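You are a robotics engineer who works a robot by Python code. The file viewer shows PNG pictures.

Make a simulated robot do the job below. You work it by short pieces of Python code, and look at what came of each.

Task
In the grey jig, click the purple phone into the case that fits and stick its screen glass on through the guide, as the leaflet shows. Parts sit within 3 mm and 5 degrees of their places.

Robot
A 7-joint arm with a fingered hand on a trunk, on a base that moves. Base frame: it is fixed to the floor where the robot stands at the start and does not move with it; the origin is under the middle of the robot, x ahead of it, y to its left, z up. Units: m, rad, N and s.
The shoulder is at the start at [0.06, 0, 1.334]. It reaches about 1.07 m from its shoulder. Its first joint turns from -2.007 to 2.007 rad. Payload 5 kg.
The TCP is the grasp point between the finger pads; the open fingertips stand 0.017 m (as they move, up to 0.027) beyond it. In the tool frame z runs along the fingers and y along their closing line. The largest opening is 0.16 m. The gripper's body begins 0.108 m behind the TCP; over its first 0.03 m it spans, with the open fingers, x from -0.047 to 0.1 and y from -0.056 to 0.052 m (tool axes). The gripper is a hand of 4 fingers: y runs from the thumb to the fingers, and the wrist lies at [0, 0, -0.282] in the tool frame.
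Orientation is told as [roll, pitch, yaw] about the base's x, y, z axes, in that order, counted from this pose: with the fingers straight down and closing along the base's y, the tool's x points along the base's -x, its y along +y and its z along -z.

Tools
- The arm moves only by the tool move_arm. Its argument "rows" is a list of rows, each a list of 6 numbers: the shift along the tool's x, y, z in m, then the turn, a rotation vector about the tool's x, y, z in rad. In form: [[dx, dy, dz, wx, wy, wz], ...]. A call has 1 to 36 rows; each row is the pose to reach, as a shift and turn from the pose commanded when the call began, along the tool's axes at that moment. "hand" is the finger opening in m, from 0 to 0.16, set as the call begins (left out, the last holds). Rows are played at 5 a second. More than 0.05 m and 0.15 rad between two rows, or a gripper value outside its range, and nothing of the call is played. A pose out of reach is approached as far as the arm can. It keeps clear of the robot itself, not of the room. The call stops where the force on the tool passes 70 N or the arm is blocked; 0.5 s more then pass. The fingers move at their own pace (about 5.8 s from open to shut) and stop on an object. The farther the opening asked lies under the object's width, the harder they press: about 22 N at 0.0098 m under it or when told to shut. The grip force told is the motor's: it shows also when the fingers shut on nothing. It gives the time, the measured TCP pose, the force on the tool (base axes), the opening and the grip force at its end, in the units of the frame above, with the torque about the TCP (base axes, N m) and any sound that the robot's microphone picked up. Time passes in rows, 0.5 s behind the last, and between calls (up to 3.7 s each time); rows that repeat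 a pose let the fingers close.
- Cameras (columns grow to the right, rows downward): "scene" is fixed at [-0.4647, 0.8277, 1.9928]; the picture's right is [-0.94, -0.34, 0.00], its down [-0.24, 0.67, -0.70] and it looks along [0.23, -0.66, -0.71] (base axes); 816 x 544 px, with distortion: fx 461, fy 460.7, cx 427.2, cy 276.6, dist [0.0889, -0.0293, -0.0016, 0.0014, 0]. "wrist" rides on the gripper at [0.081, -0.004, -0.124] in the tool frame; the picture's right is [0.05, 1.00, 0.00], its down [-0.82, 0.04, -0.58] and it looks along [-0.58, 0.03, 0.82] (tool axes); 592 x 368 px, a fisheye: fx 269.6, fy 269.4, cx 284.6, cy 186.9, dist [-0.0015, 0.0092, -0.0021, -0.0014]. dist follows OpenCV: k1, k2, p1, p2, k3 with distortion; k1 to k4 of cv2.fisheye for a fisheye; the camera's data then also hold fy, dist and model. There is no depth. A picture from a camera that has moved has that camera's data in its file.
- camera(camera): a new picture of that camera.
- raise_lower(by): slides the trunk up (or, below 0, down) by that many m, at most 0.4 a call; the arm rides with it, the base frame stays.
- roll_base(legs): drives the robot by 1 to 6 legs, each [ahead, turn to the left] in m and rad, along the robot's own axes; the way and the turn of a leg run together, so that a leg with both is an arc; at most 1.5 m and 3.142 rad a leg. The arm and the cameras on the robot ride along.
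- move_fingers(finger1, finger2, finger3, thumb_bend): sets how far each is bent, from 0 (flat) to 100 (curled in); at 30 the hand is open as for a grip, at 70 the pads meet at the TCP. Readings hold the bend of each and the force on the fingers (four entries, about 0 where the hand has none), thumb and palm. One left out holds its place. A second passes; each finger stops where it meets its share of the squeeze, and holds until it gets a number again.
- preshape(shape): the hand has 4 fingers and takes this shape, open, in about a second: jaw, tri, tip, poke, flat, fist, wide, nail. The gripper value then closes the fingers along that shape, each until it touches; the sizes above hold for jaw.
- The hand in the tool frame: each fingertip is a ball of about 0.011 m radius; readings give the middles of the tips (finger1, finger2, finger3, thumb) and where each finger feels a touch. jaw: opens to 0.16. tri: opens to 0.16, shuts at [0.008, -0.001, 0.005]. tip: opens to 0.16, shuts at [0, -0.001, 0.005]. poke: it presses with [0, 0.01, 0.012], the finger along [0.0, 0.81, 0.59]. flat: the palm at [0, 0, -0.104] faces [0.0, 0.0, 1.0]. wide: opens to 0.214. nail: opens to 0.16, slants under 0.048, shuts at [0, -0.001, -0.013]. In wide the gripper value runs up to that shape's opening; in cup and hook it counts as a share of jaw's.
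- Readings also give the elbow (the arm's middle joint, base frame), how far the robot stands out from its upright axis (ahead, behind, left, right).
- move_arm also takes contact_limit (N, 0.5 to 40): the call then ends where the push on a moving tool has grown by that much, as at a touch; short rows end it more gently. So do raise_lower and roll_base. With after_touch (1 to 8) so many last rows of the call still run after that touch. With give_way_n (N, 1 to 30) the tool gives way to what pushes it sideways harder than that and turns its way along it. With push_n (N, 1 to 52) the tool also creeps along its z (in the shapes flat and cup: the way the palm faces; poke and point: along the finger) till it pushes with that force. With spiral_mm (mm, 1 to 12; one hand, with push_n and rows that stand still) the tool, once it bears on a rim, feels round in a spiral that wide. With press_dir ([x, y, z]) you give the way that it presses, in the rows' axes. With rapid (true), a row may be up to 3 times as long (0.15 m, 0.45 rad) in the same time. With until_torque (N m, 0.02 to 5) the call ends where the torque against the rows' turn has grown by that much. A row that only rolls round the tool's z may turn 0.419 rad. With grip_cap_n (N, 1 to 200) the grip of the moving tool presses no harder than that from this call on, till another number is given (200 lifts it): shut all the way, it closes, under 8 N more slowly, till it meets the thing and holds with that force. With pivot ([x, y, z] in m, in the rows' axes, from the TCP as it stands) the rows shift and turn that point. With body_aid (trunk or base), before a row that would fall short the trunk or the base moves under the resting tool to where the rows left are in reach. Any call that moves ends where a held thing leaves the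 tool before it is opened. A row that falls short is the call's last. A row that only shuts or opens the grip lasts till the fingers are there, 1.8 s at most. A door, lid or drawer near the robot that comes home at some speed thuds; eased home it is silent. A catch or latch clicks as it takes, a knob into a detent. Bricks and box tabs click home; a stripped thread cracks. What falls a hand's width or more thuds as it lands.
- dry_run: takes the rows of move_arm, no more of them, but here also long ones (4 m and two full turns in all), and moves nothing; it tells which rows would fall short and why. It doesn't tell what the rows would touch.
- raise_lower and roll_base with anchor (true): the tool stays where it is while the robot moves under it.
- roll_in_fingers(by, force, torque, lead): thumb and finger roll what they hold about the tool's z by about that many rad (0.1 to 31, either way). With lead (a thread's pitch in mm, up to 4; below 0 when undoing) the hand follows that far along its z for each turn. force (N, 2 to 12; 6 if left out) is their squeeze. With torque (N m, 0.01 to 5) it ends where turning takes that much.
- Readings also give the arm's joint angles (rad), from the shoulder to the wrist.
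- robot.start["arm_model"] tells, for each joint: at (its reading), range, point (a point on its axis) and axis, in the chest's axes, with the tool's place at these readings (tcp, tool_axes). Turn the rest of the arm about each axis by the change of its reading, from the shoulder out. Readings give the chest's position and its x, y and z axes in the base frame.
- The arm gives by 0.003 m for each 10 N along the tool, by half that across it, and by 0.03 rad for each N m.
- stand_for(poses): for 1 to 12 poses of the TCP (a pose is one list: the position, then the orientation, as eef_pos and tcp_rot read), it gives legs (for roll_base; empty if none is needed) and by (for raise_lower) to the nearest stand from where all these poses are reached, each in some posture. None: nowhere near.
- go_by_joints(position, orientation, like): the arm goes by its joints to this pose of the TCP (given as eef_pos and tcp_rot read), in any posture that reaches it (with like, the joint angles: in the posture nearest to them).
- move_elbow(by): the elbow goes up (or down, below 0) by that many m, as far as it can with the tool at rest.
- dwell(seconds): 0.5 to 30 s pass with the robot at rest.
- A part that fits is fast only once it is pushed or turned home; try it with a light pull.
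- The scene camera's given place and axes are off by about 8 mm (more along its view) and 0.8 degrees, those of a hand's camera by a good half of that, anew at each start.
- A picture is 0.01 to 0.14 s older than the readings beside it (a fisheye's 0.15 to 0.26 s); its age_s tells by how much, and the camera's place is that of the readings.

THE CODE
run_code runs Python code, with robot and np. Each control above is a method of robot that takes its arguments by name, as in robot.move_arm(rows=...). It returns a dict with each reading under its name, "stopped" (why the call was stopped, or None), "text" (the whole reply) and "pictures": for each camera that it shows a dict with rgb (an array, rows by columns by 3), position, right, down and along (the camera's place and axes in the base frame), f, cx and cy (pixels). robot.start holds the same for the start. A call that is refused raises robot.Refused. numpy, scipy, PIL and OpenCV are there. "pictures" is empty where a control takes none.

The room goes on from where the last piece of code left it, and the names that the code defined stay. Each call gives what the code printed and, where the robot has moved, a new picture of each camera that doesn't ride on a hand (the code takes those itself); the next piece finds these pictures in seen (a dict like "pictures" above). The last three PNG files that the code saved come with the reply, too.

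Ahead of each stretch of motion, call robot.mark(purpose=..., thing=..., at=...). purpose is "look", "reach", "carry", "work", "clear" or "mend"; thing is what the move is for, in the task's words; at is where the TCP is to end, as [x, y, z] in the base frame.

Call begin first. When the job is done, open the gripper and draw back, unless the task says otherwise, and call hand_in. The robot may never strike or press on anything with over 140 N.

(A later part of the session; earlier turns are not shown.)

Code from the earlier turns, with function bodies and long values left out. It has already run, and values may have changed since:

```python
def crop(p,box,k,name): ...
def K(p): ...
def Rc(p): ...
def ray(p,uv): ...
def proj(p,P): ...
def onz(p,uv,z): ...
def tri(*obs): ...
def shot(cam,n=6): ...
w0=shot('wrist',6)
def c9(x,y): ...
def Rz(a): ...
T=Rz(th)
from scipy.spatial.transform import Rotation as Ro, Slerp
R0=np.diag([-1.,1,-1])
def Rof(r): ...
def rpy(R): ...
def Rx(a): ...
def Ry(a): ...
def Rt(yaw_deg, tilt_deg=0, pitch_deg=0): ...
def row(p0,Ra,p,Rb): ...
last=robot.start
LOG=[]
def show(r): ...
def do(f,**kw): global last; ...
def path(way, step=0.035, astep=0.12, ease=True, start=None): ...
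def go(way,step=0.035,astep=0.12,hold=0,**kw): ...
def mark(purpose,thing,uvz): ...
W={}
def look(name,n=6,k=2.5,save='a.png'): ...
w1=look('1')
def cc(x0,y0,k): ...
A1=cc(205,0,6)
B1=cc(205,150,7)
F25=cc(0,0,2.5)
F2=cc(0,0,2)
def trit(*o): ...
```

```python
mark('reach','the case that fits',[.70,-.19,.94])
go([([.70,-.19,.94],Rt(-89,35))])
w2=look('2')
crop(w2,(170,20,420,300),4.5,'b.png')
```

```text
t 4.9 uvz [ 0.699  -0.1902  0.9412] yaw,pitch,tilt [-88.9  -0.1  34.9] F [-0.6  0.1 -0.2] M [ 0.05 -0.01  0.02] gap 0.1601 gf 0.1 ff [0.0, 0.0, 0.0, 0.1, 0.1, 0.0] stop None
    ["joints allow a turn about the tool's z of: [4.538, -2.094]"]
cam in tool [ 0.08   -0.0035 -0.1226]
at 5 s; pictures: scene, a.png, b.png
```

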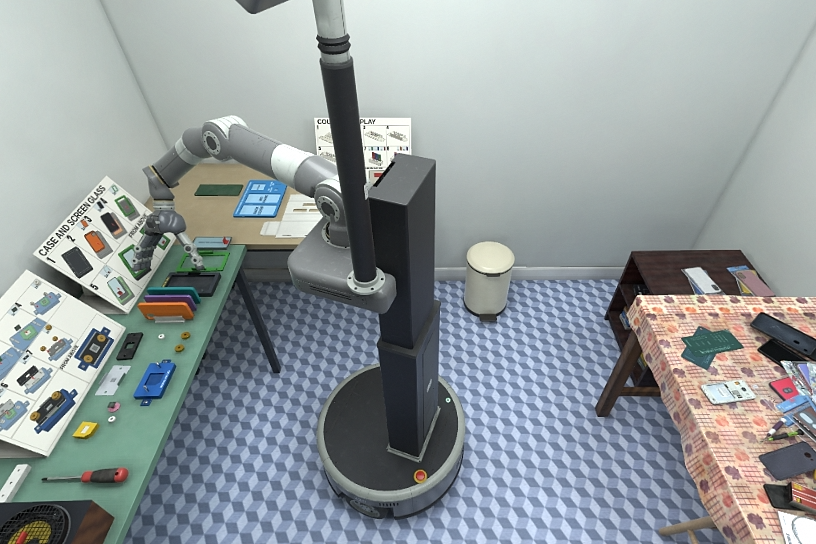

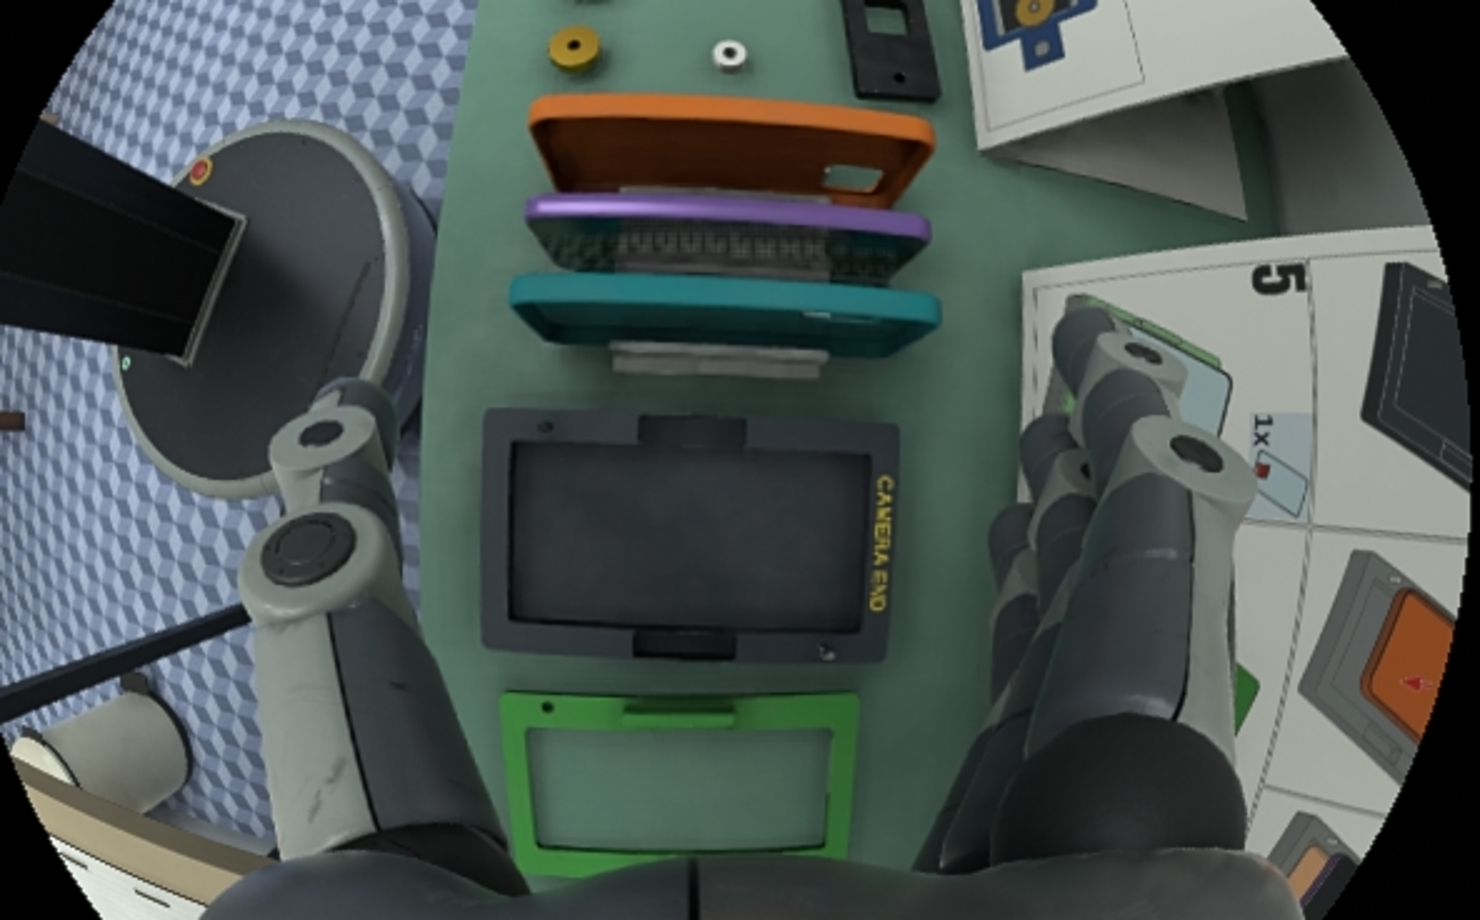

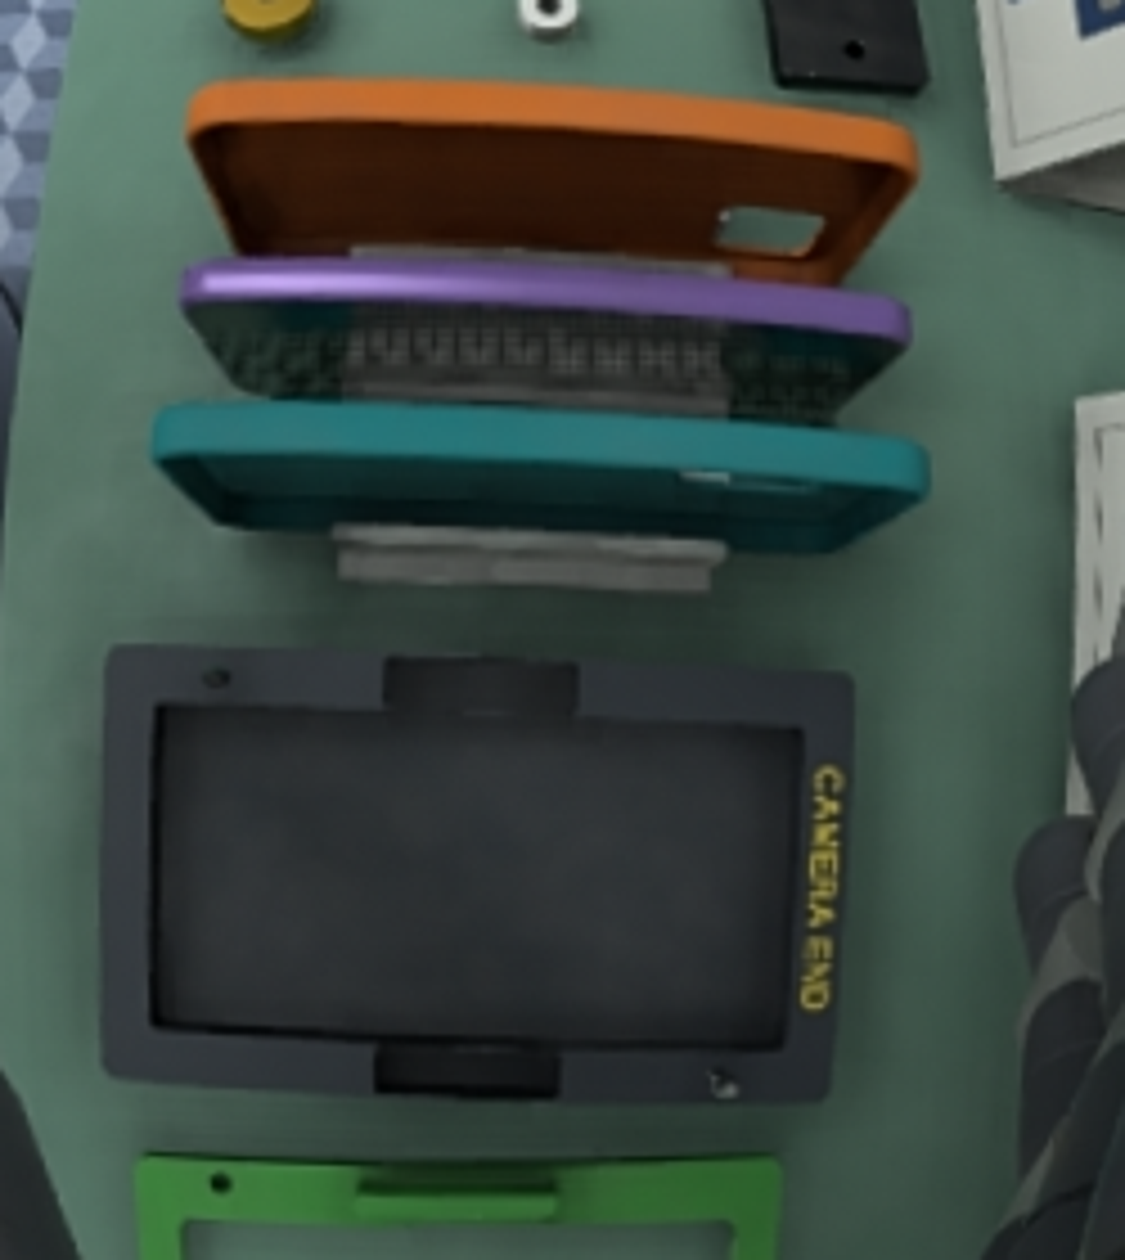

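```python
B2=cc(170,20,4.5)
pk=[trit((w1,A1(*a)),(w2,B2(*b))) for a,b in [((235,275),(156,704)),((1120,455),(804,729)),((1045,885),(785,1050)),((162,737),(150,1027))]]
for a,b in [((578,253),(385,657)),((838,307),(579,664)),((740,900),(559,1097)),((478,858),(374,1092))]: trit((w1,A1(*a)),(w2,B2(*b)))
trit((w1,B1(252,109)),(w2,B2(220,1184)))
trit((w1,F25(1128,68)),(w2,F25(1022,271)))
trit((w1,A1(510,157)),(w2,B2(338,579)))
trit((w1,A1(1005,272)),(w2,B2(709,591)))
for z in (.87,.875,.88,.885):
    print(z,(onz(w2,[B2(187,115),B2(919,160),B2(181,285),B2(912,325),B2(152,435),B2(930,472)],z-.01)@T).round(4).tolist())
    print(z,(onz(w2,[B2(550,85),B2(550,126),B2(550,265),B2(550,306),B2(550,410),B2(550,463)],z)@T)[:,1].round(4).tolist())
```

```text
[ 0.6192 -0.1908  0.7964] [[-1.7, -1.4], [1.7, 1.2]]
[ 0.7777 -0.188   0.7993] [[-1.5, -1.6], [1.7, 1.4]]
[ 0.7791 -0.2685  0.7998] [[-1.6, -1.9], [1.8, 1.6]]
[ 0.6205 -0.2718  0.7954] [[-2.0, -1.8], [2.0, 1.4]]
[ 0.6753 -0.1769  0.7986] [[-1.8, -1.7], [2.0, 1.5]]
[ 0.7215 -0.1756  0.798 ] [[-1.6, -1.6], [1.7, 1.3]]
[ 0.7232 -0.2821  0.7995] [[-1.8, -2.1], [1.9, 1.7]]
[ 0.6776 -0.2836  0.7973] [[-1.7, -1.8], [1.8, 1.5]]
[ 0.6359 -0.3175  0.782 ] [[-1.6, -1.5], [1.6, 1.2]]
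[ 0.8649 -0.0861  0.7774] [[-1.4, -1.5], [1.7, 1.3]]
[ 0.6612 -0.1569  0.7848] [[-1.7, -1.6], [1.9, 1.4]]
[ 0.7562 -0.1537  0.7805] [[-1.8, -1.9], [2.0, 1.6]]
0.87 [[0.6266, -0.0666, 0.86], [0.7825, -0.0637, 0.86], [0.6308, -0.1064, 0.86], [0.7795, -0.1035, 0.86], [0.6285, -0.1381, 0.86], [0.7833, -0.1348, 0.86]]
0.87 [-0.0627, -0.0725, -0.1034, -0.1119, -0.1326, -0.1428]
0.875 [[0.6281, -0.0694, 0.865], [0.7805, -0.0665, 0.865], [0.6322, -0.1084, 0.865], [0.7776, -0.1055, 0.865], [0.6299, -0.1394, 0.865], [0.7813, -0.1361, 0.865]]
0.875 [-0.0657, -0.0753, -0.1055, -0.1138, -0.134, -0.1439]
0.88 [[0.6296, -0.0722, 0.87], [0.7786, -0.0694, 0.87], [0.6336, -0.1103, 0.87], [0.7757, -0.1075, 0.87], [0.6314, -0.1406, 0.87], [0.7793, -0.1374, 0.87]]
0.88 [-0.0688, -0.0781, -0.1076, -0.1157, -0.1355, -0.1451]
0.885 [[0.631, -0.0751, 0.875], [0.7766, -0.0723, 0.875], [0.6349, -0.1123, 0.875], [0.7739, -0.1095, 0.875], [0.6328, -0.1419, 0.875], [0.7774, -0.1387, 0.875]]
0.885 [-0.0718, -0.0809, -0.1097, -0.1176, -0.1369, -0.1463]
at 5 s; pictures: none, as the robot has not moved
```

```python
s2=shot('scene',10)
crop(s2,(115,180,235,330),8,'a.png')
crop(w2,(70,130,230,368),5,'b.png')
crop(w2,(360,100,530,368),4.5,'c.png')
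tips=np.array(last['fingertips'])@Rof(last).T+last['eef_pos']
print(proj(w2,tips),proj(s2,tips))
```

```text
[[440.904  135.8688]
 [425.2204 178.3066]
 [410.8545 214.7893]
 [133.7867 167.4117]] [[129.8894 258.0919]
 [135.8874 256.817 ]
 [141.4792 255.4629]
 [194.0163 256.4289]]
at 5 s; pictures: a.png, b.png, c.png
```

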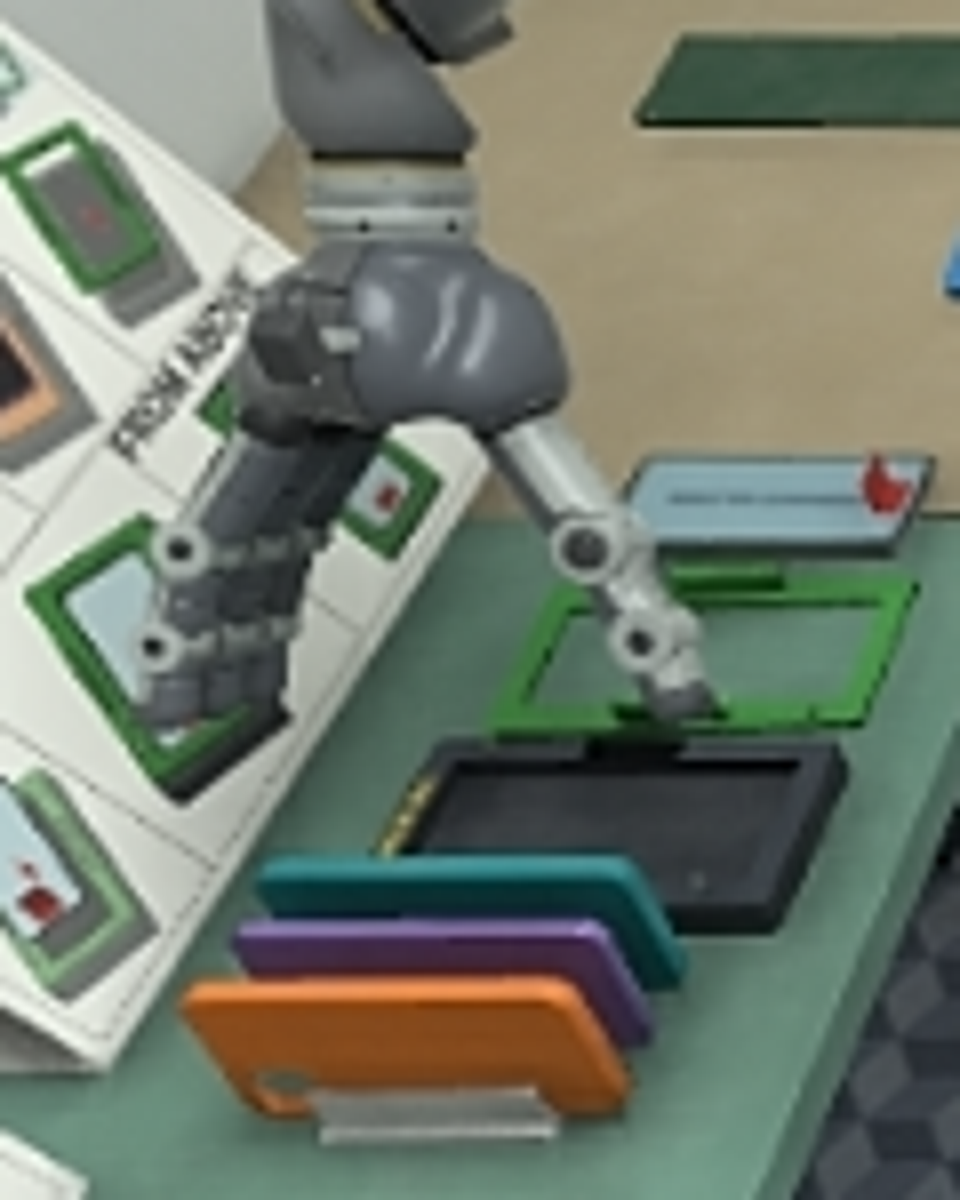

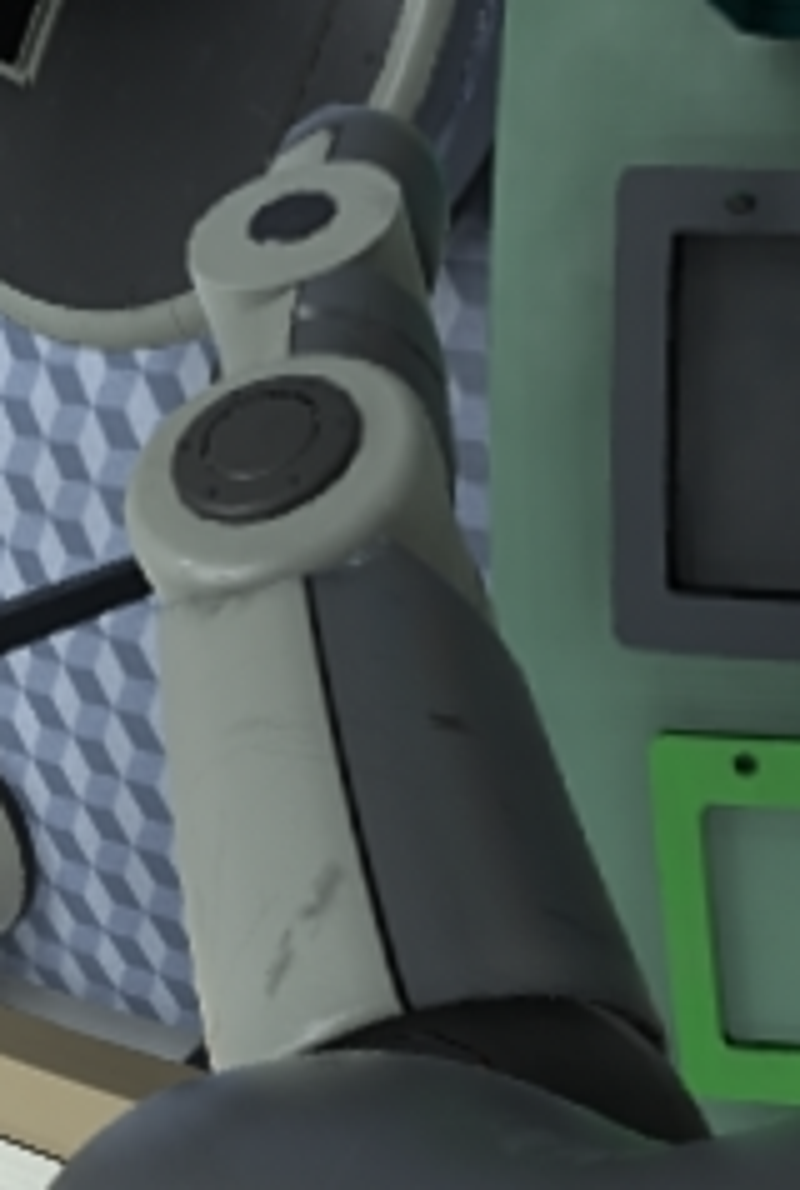

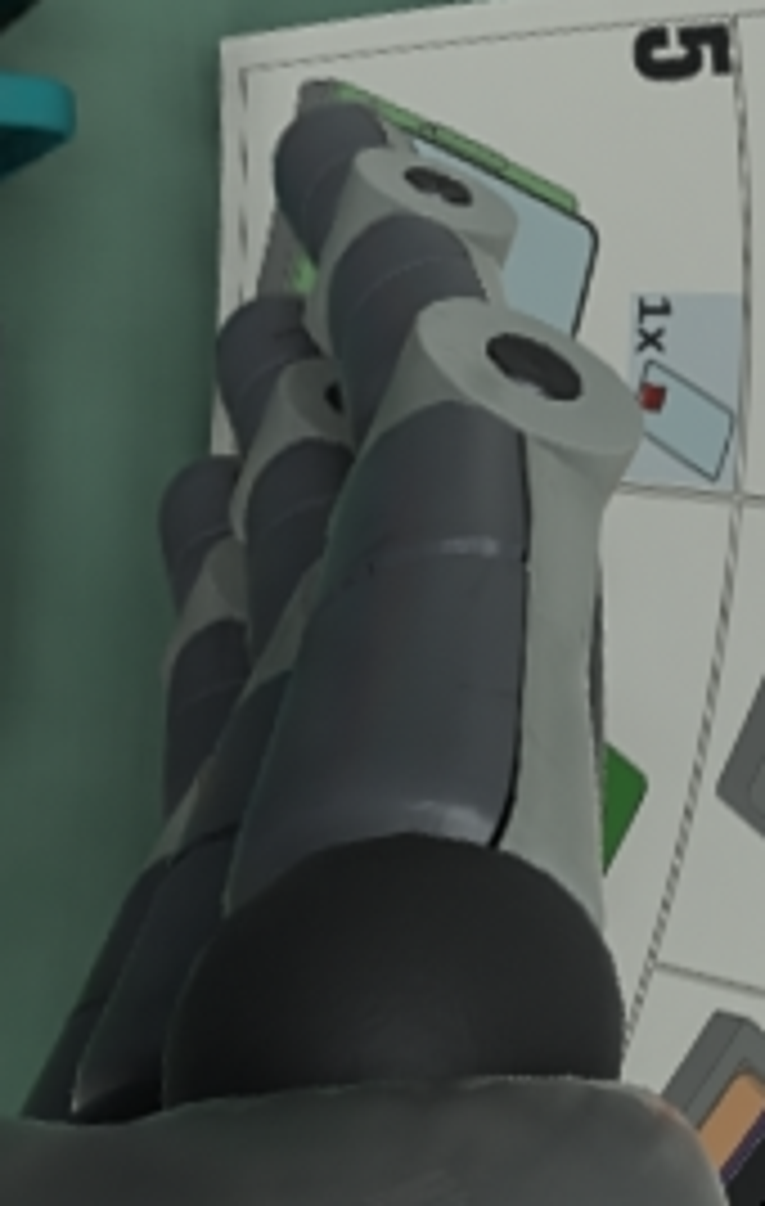

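```python
def toolcam(p):
    r=p['r'];R=Rof(r);q=dict(p); q['position']=np.array([.0805,-.0035,-.123])
    for k in('right','down','along'): q[k]=R.T@p[k]
    return q
tc=toolcam(w2)
def onx(p,uv,x):
    d=ray(p,uv); t=(x-p['position'][0])/d[:,0]; return p['position']+d*t[:,None]
Bt=cc(70,130,5);Cf=cc(360,100,4.5)
print(onx(tc,[Bt(292,215),Bt(265,445)],.013))
print(onx(tc,[Cf(438,185),Cf(533,366)],.042))
print(onx(tc,[Bt(448,210),Bt(440,330),Bt(455,480),Bt(520,660),Bt(660,1030)],0))
print(onx(tc,[Cf(275,160),Cf(305,295),Cf(328,310),Cf(330,530),Cf(310,620),Cf(225,900)],0.03))
```

```text
[[ 0.013  -0.0788 -0.0209]
 [ 0.013  -0.0643 -0.0541]]
[[ 0.042   0.0761 -0.0269]
 [ 0.042   0.0644 -0.0602]]
[[ 0.     -0.0724  0.0008]
 [ 0.     -0.0642 -0.0217]
 [ 0.     -0.0544 -0.043 ]
 [ 0.     -0.042  -0.0621]
 [ 0.     -0.025  -0.0908]]
[[ 0.03    0.0749  0.0037]
 [ 0.03    0.0618 -0.0305]
 [ 0.03    0.0632 -0.0331]
 [ 0.03    0.0472 -0.0651]
 [ 0.03    0.0414 -0.0741]
 [ 0.03    0.0278 -0.0942]]
at 5 s; pictures: none, as the robot has not moved
```

```python
p0=np.array(last['eef_pos']);Ra=Rof(last)
print(last['joint angles'])
for yw in (1,-179):
    ps=[([.705,-.07,.925],Rt(yw,0)),([.705,-.07,.87],Rt(yw,5)),([.705,-.07,.98],Rt(yw,0)),([.70,-.23,.98],Rt(yw,-15)),([.70,-.23,.85],Rt(yw,-30)),([.70,-.23,.82],Rt(yw,-5)),([.70,-.36,.80],Rt(yw,0)),([.64,-.46,.82],Rt(-90,0))]
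    print(yw,robot.dry_run(rows=[row(p0,Ra,T@np.array(a),b) for a,b in ps])['text'])
```

```text
[0.22, 1.36, 0.194, 0.874, -0.061, 1.468, -1.107]
1 every row is in reach
fingertips at the last pose, as now bent (base frame): [[0.832, -0.161, 0.813], [0.842, -0.19, 0.813], [0.852, -0.218, 0.813], [0.671, -0.25, 0.815]]
-179 every row is in reach
fingertips at the last pose, as now bent (base frame): [[0.832, -0.161, 0.813], [0.842, -0.19, 0.813], [0.852, -0.218, 0.813], [0.671, -0.25, 0.815]]
at 5 s; pictures: scene
```

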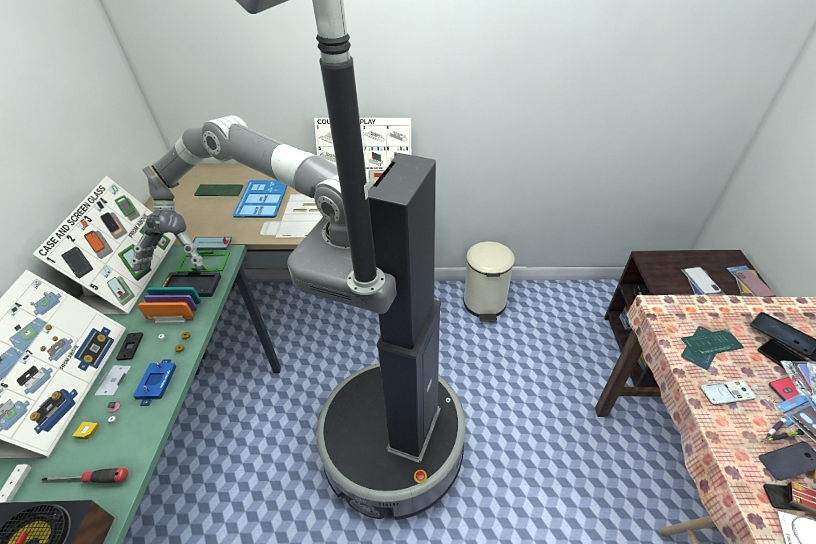

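```python
mark('reach','the orange case',[.703,-.066,.925])
go([([.70,-.115,.95],Rt(-38,14)),([.703,-.066,.925],Rt(1,0))],astep=0.09,hand=0.034)
print(last['joint angles'],last['fingertips'])
w3=look('3')
crop(w3,(150,0,400,200),5.5,'b.png')
```

```text
t 9.4 uvz [ 0.7052 -0.0655  0.9257] yaw,pitch,tilt [0.9 0.2 0.2] F [ 0.4 -0.4  0. ] M [-0.01 -0.01  0.02] gap 0.0353 gf 0.1 ff [0.1, 0.0, 0.0, 0.0, 0.0, 0.0] stop None
    ["joints allow a turn about the tool's z of: [5.76, -1.571]"]
[-0.138, 1.103, 0.204, 1.332, -0.492, 0.857, -1.719] [[0.0299, 0.0271, 0.0061], [-0.0006, 0.028, 0.0068], [-0.0297, 0.028, 0.0057], [0.0002, -0.0301, 0.0039]]
cam in tool [ 0.081  -0.0042 -0.122 ]
at 9 s; pictures: scene, a.png, b.png
```

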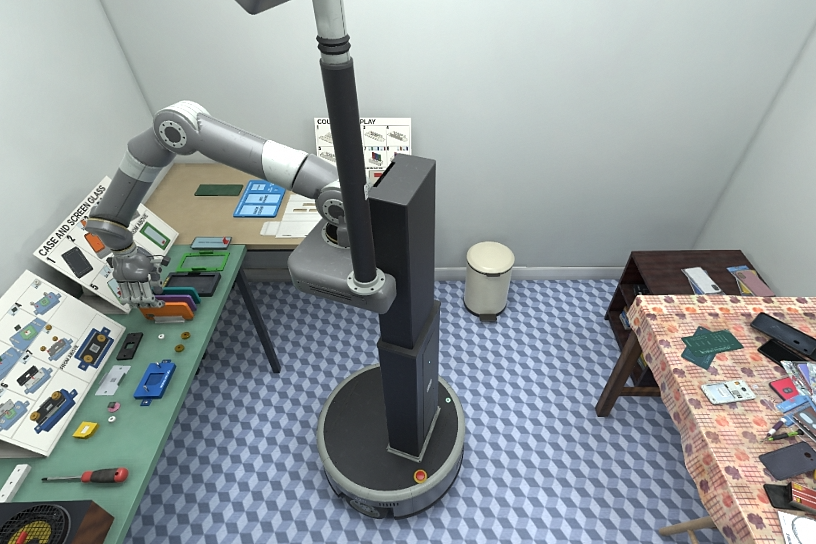

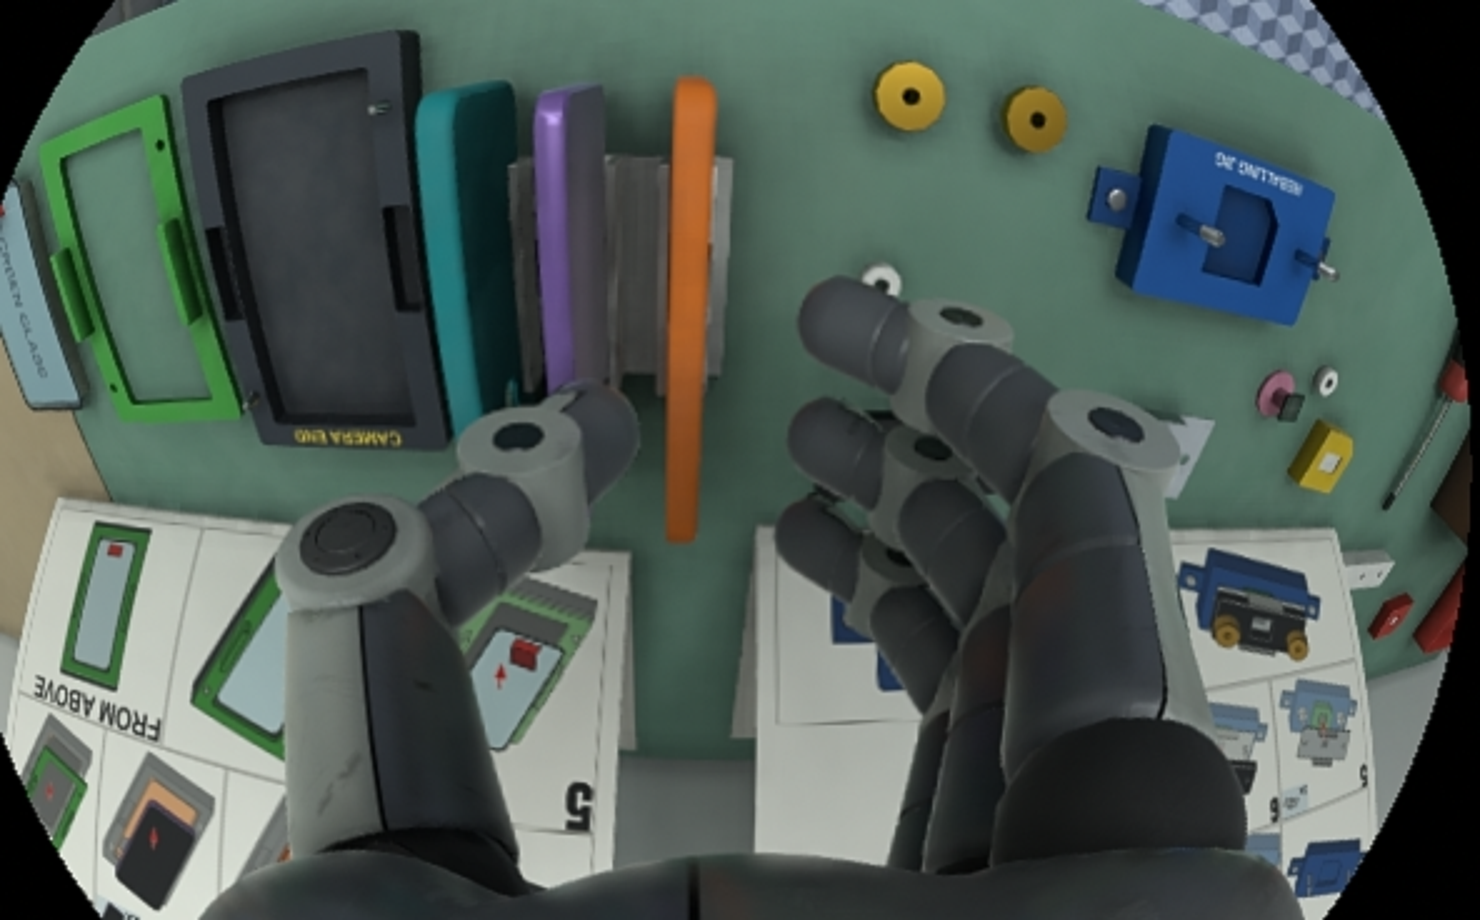

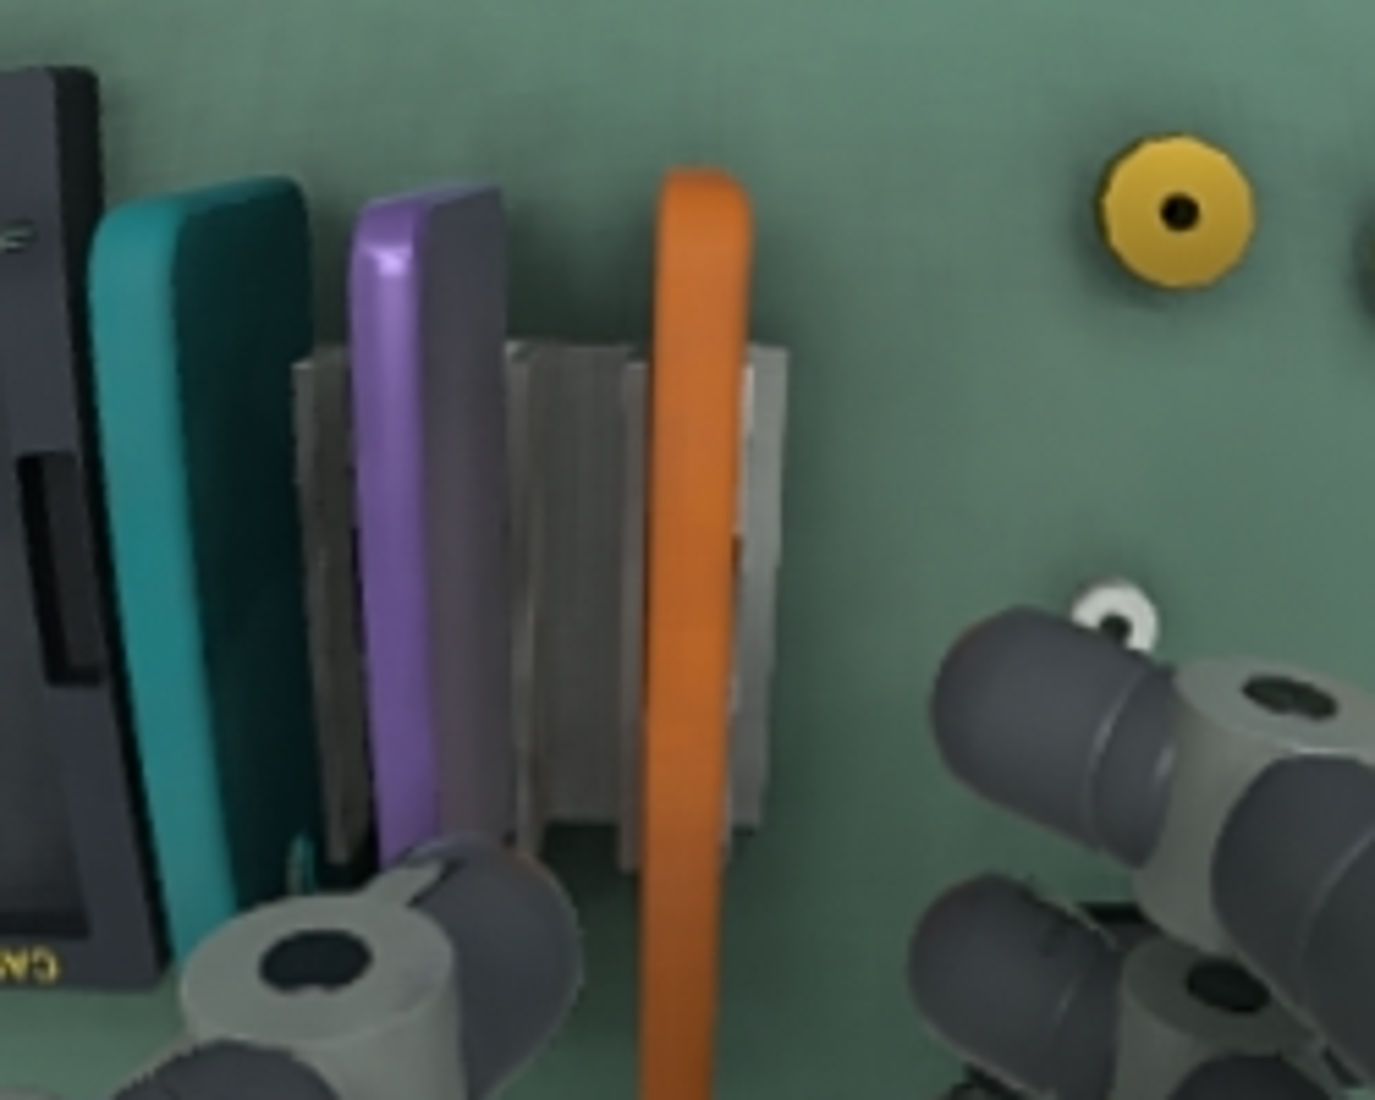

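```python
def cropg(p,box,k,name,g=0.6):
    a=(255*(p['f32']/255)**g).astype(np.uint8); crop(a,box,k,name)
cropg(w3,(0,0,200,200),7,'a.png')
cropg(w3,(200,100,400,250),7,'b.png')
cropg(w2,(185,150,370,355),7,'c.png')
```

```text
at 9 s; pictures: a.png, b.png, c.png
```

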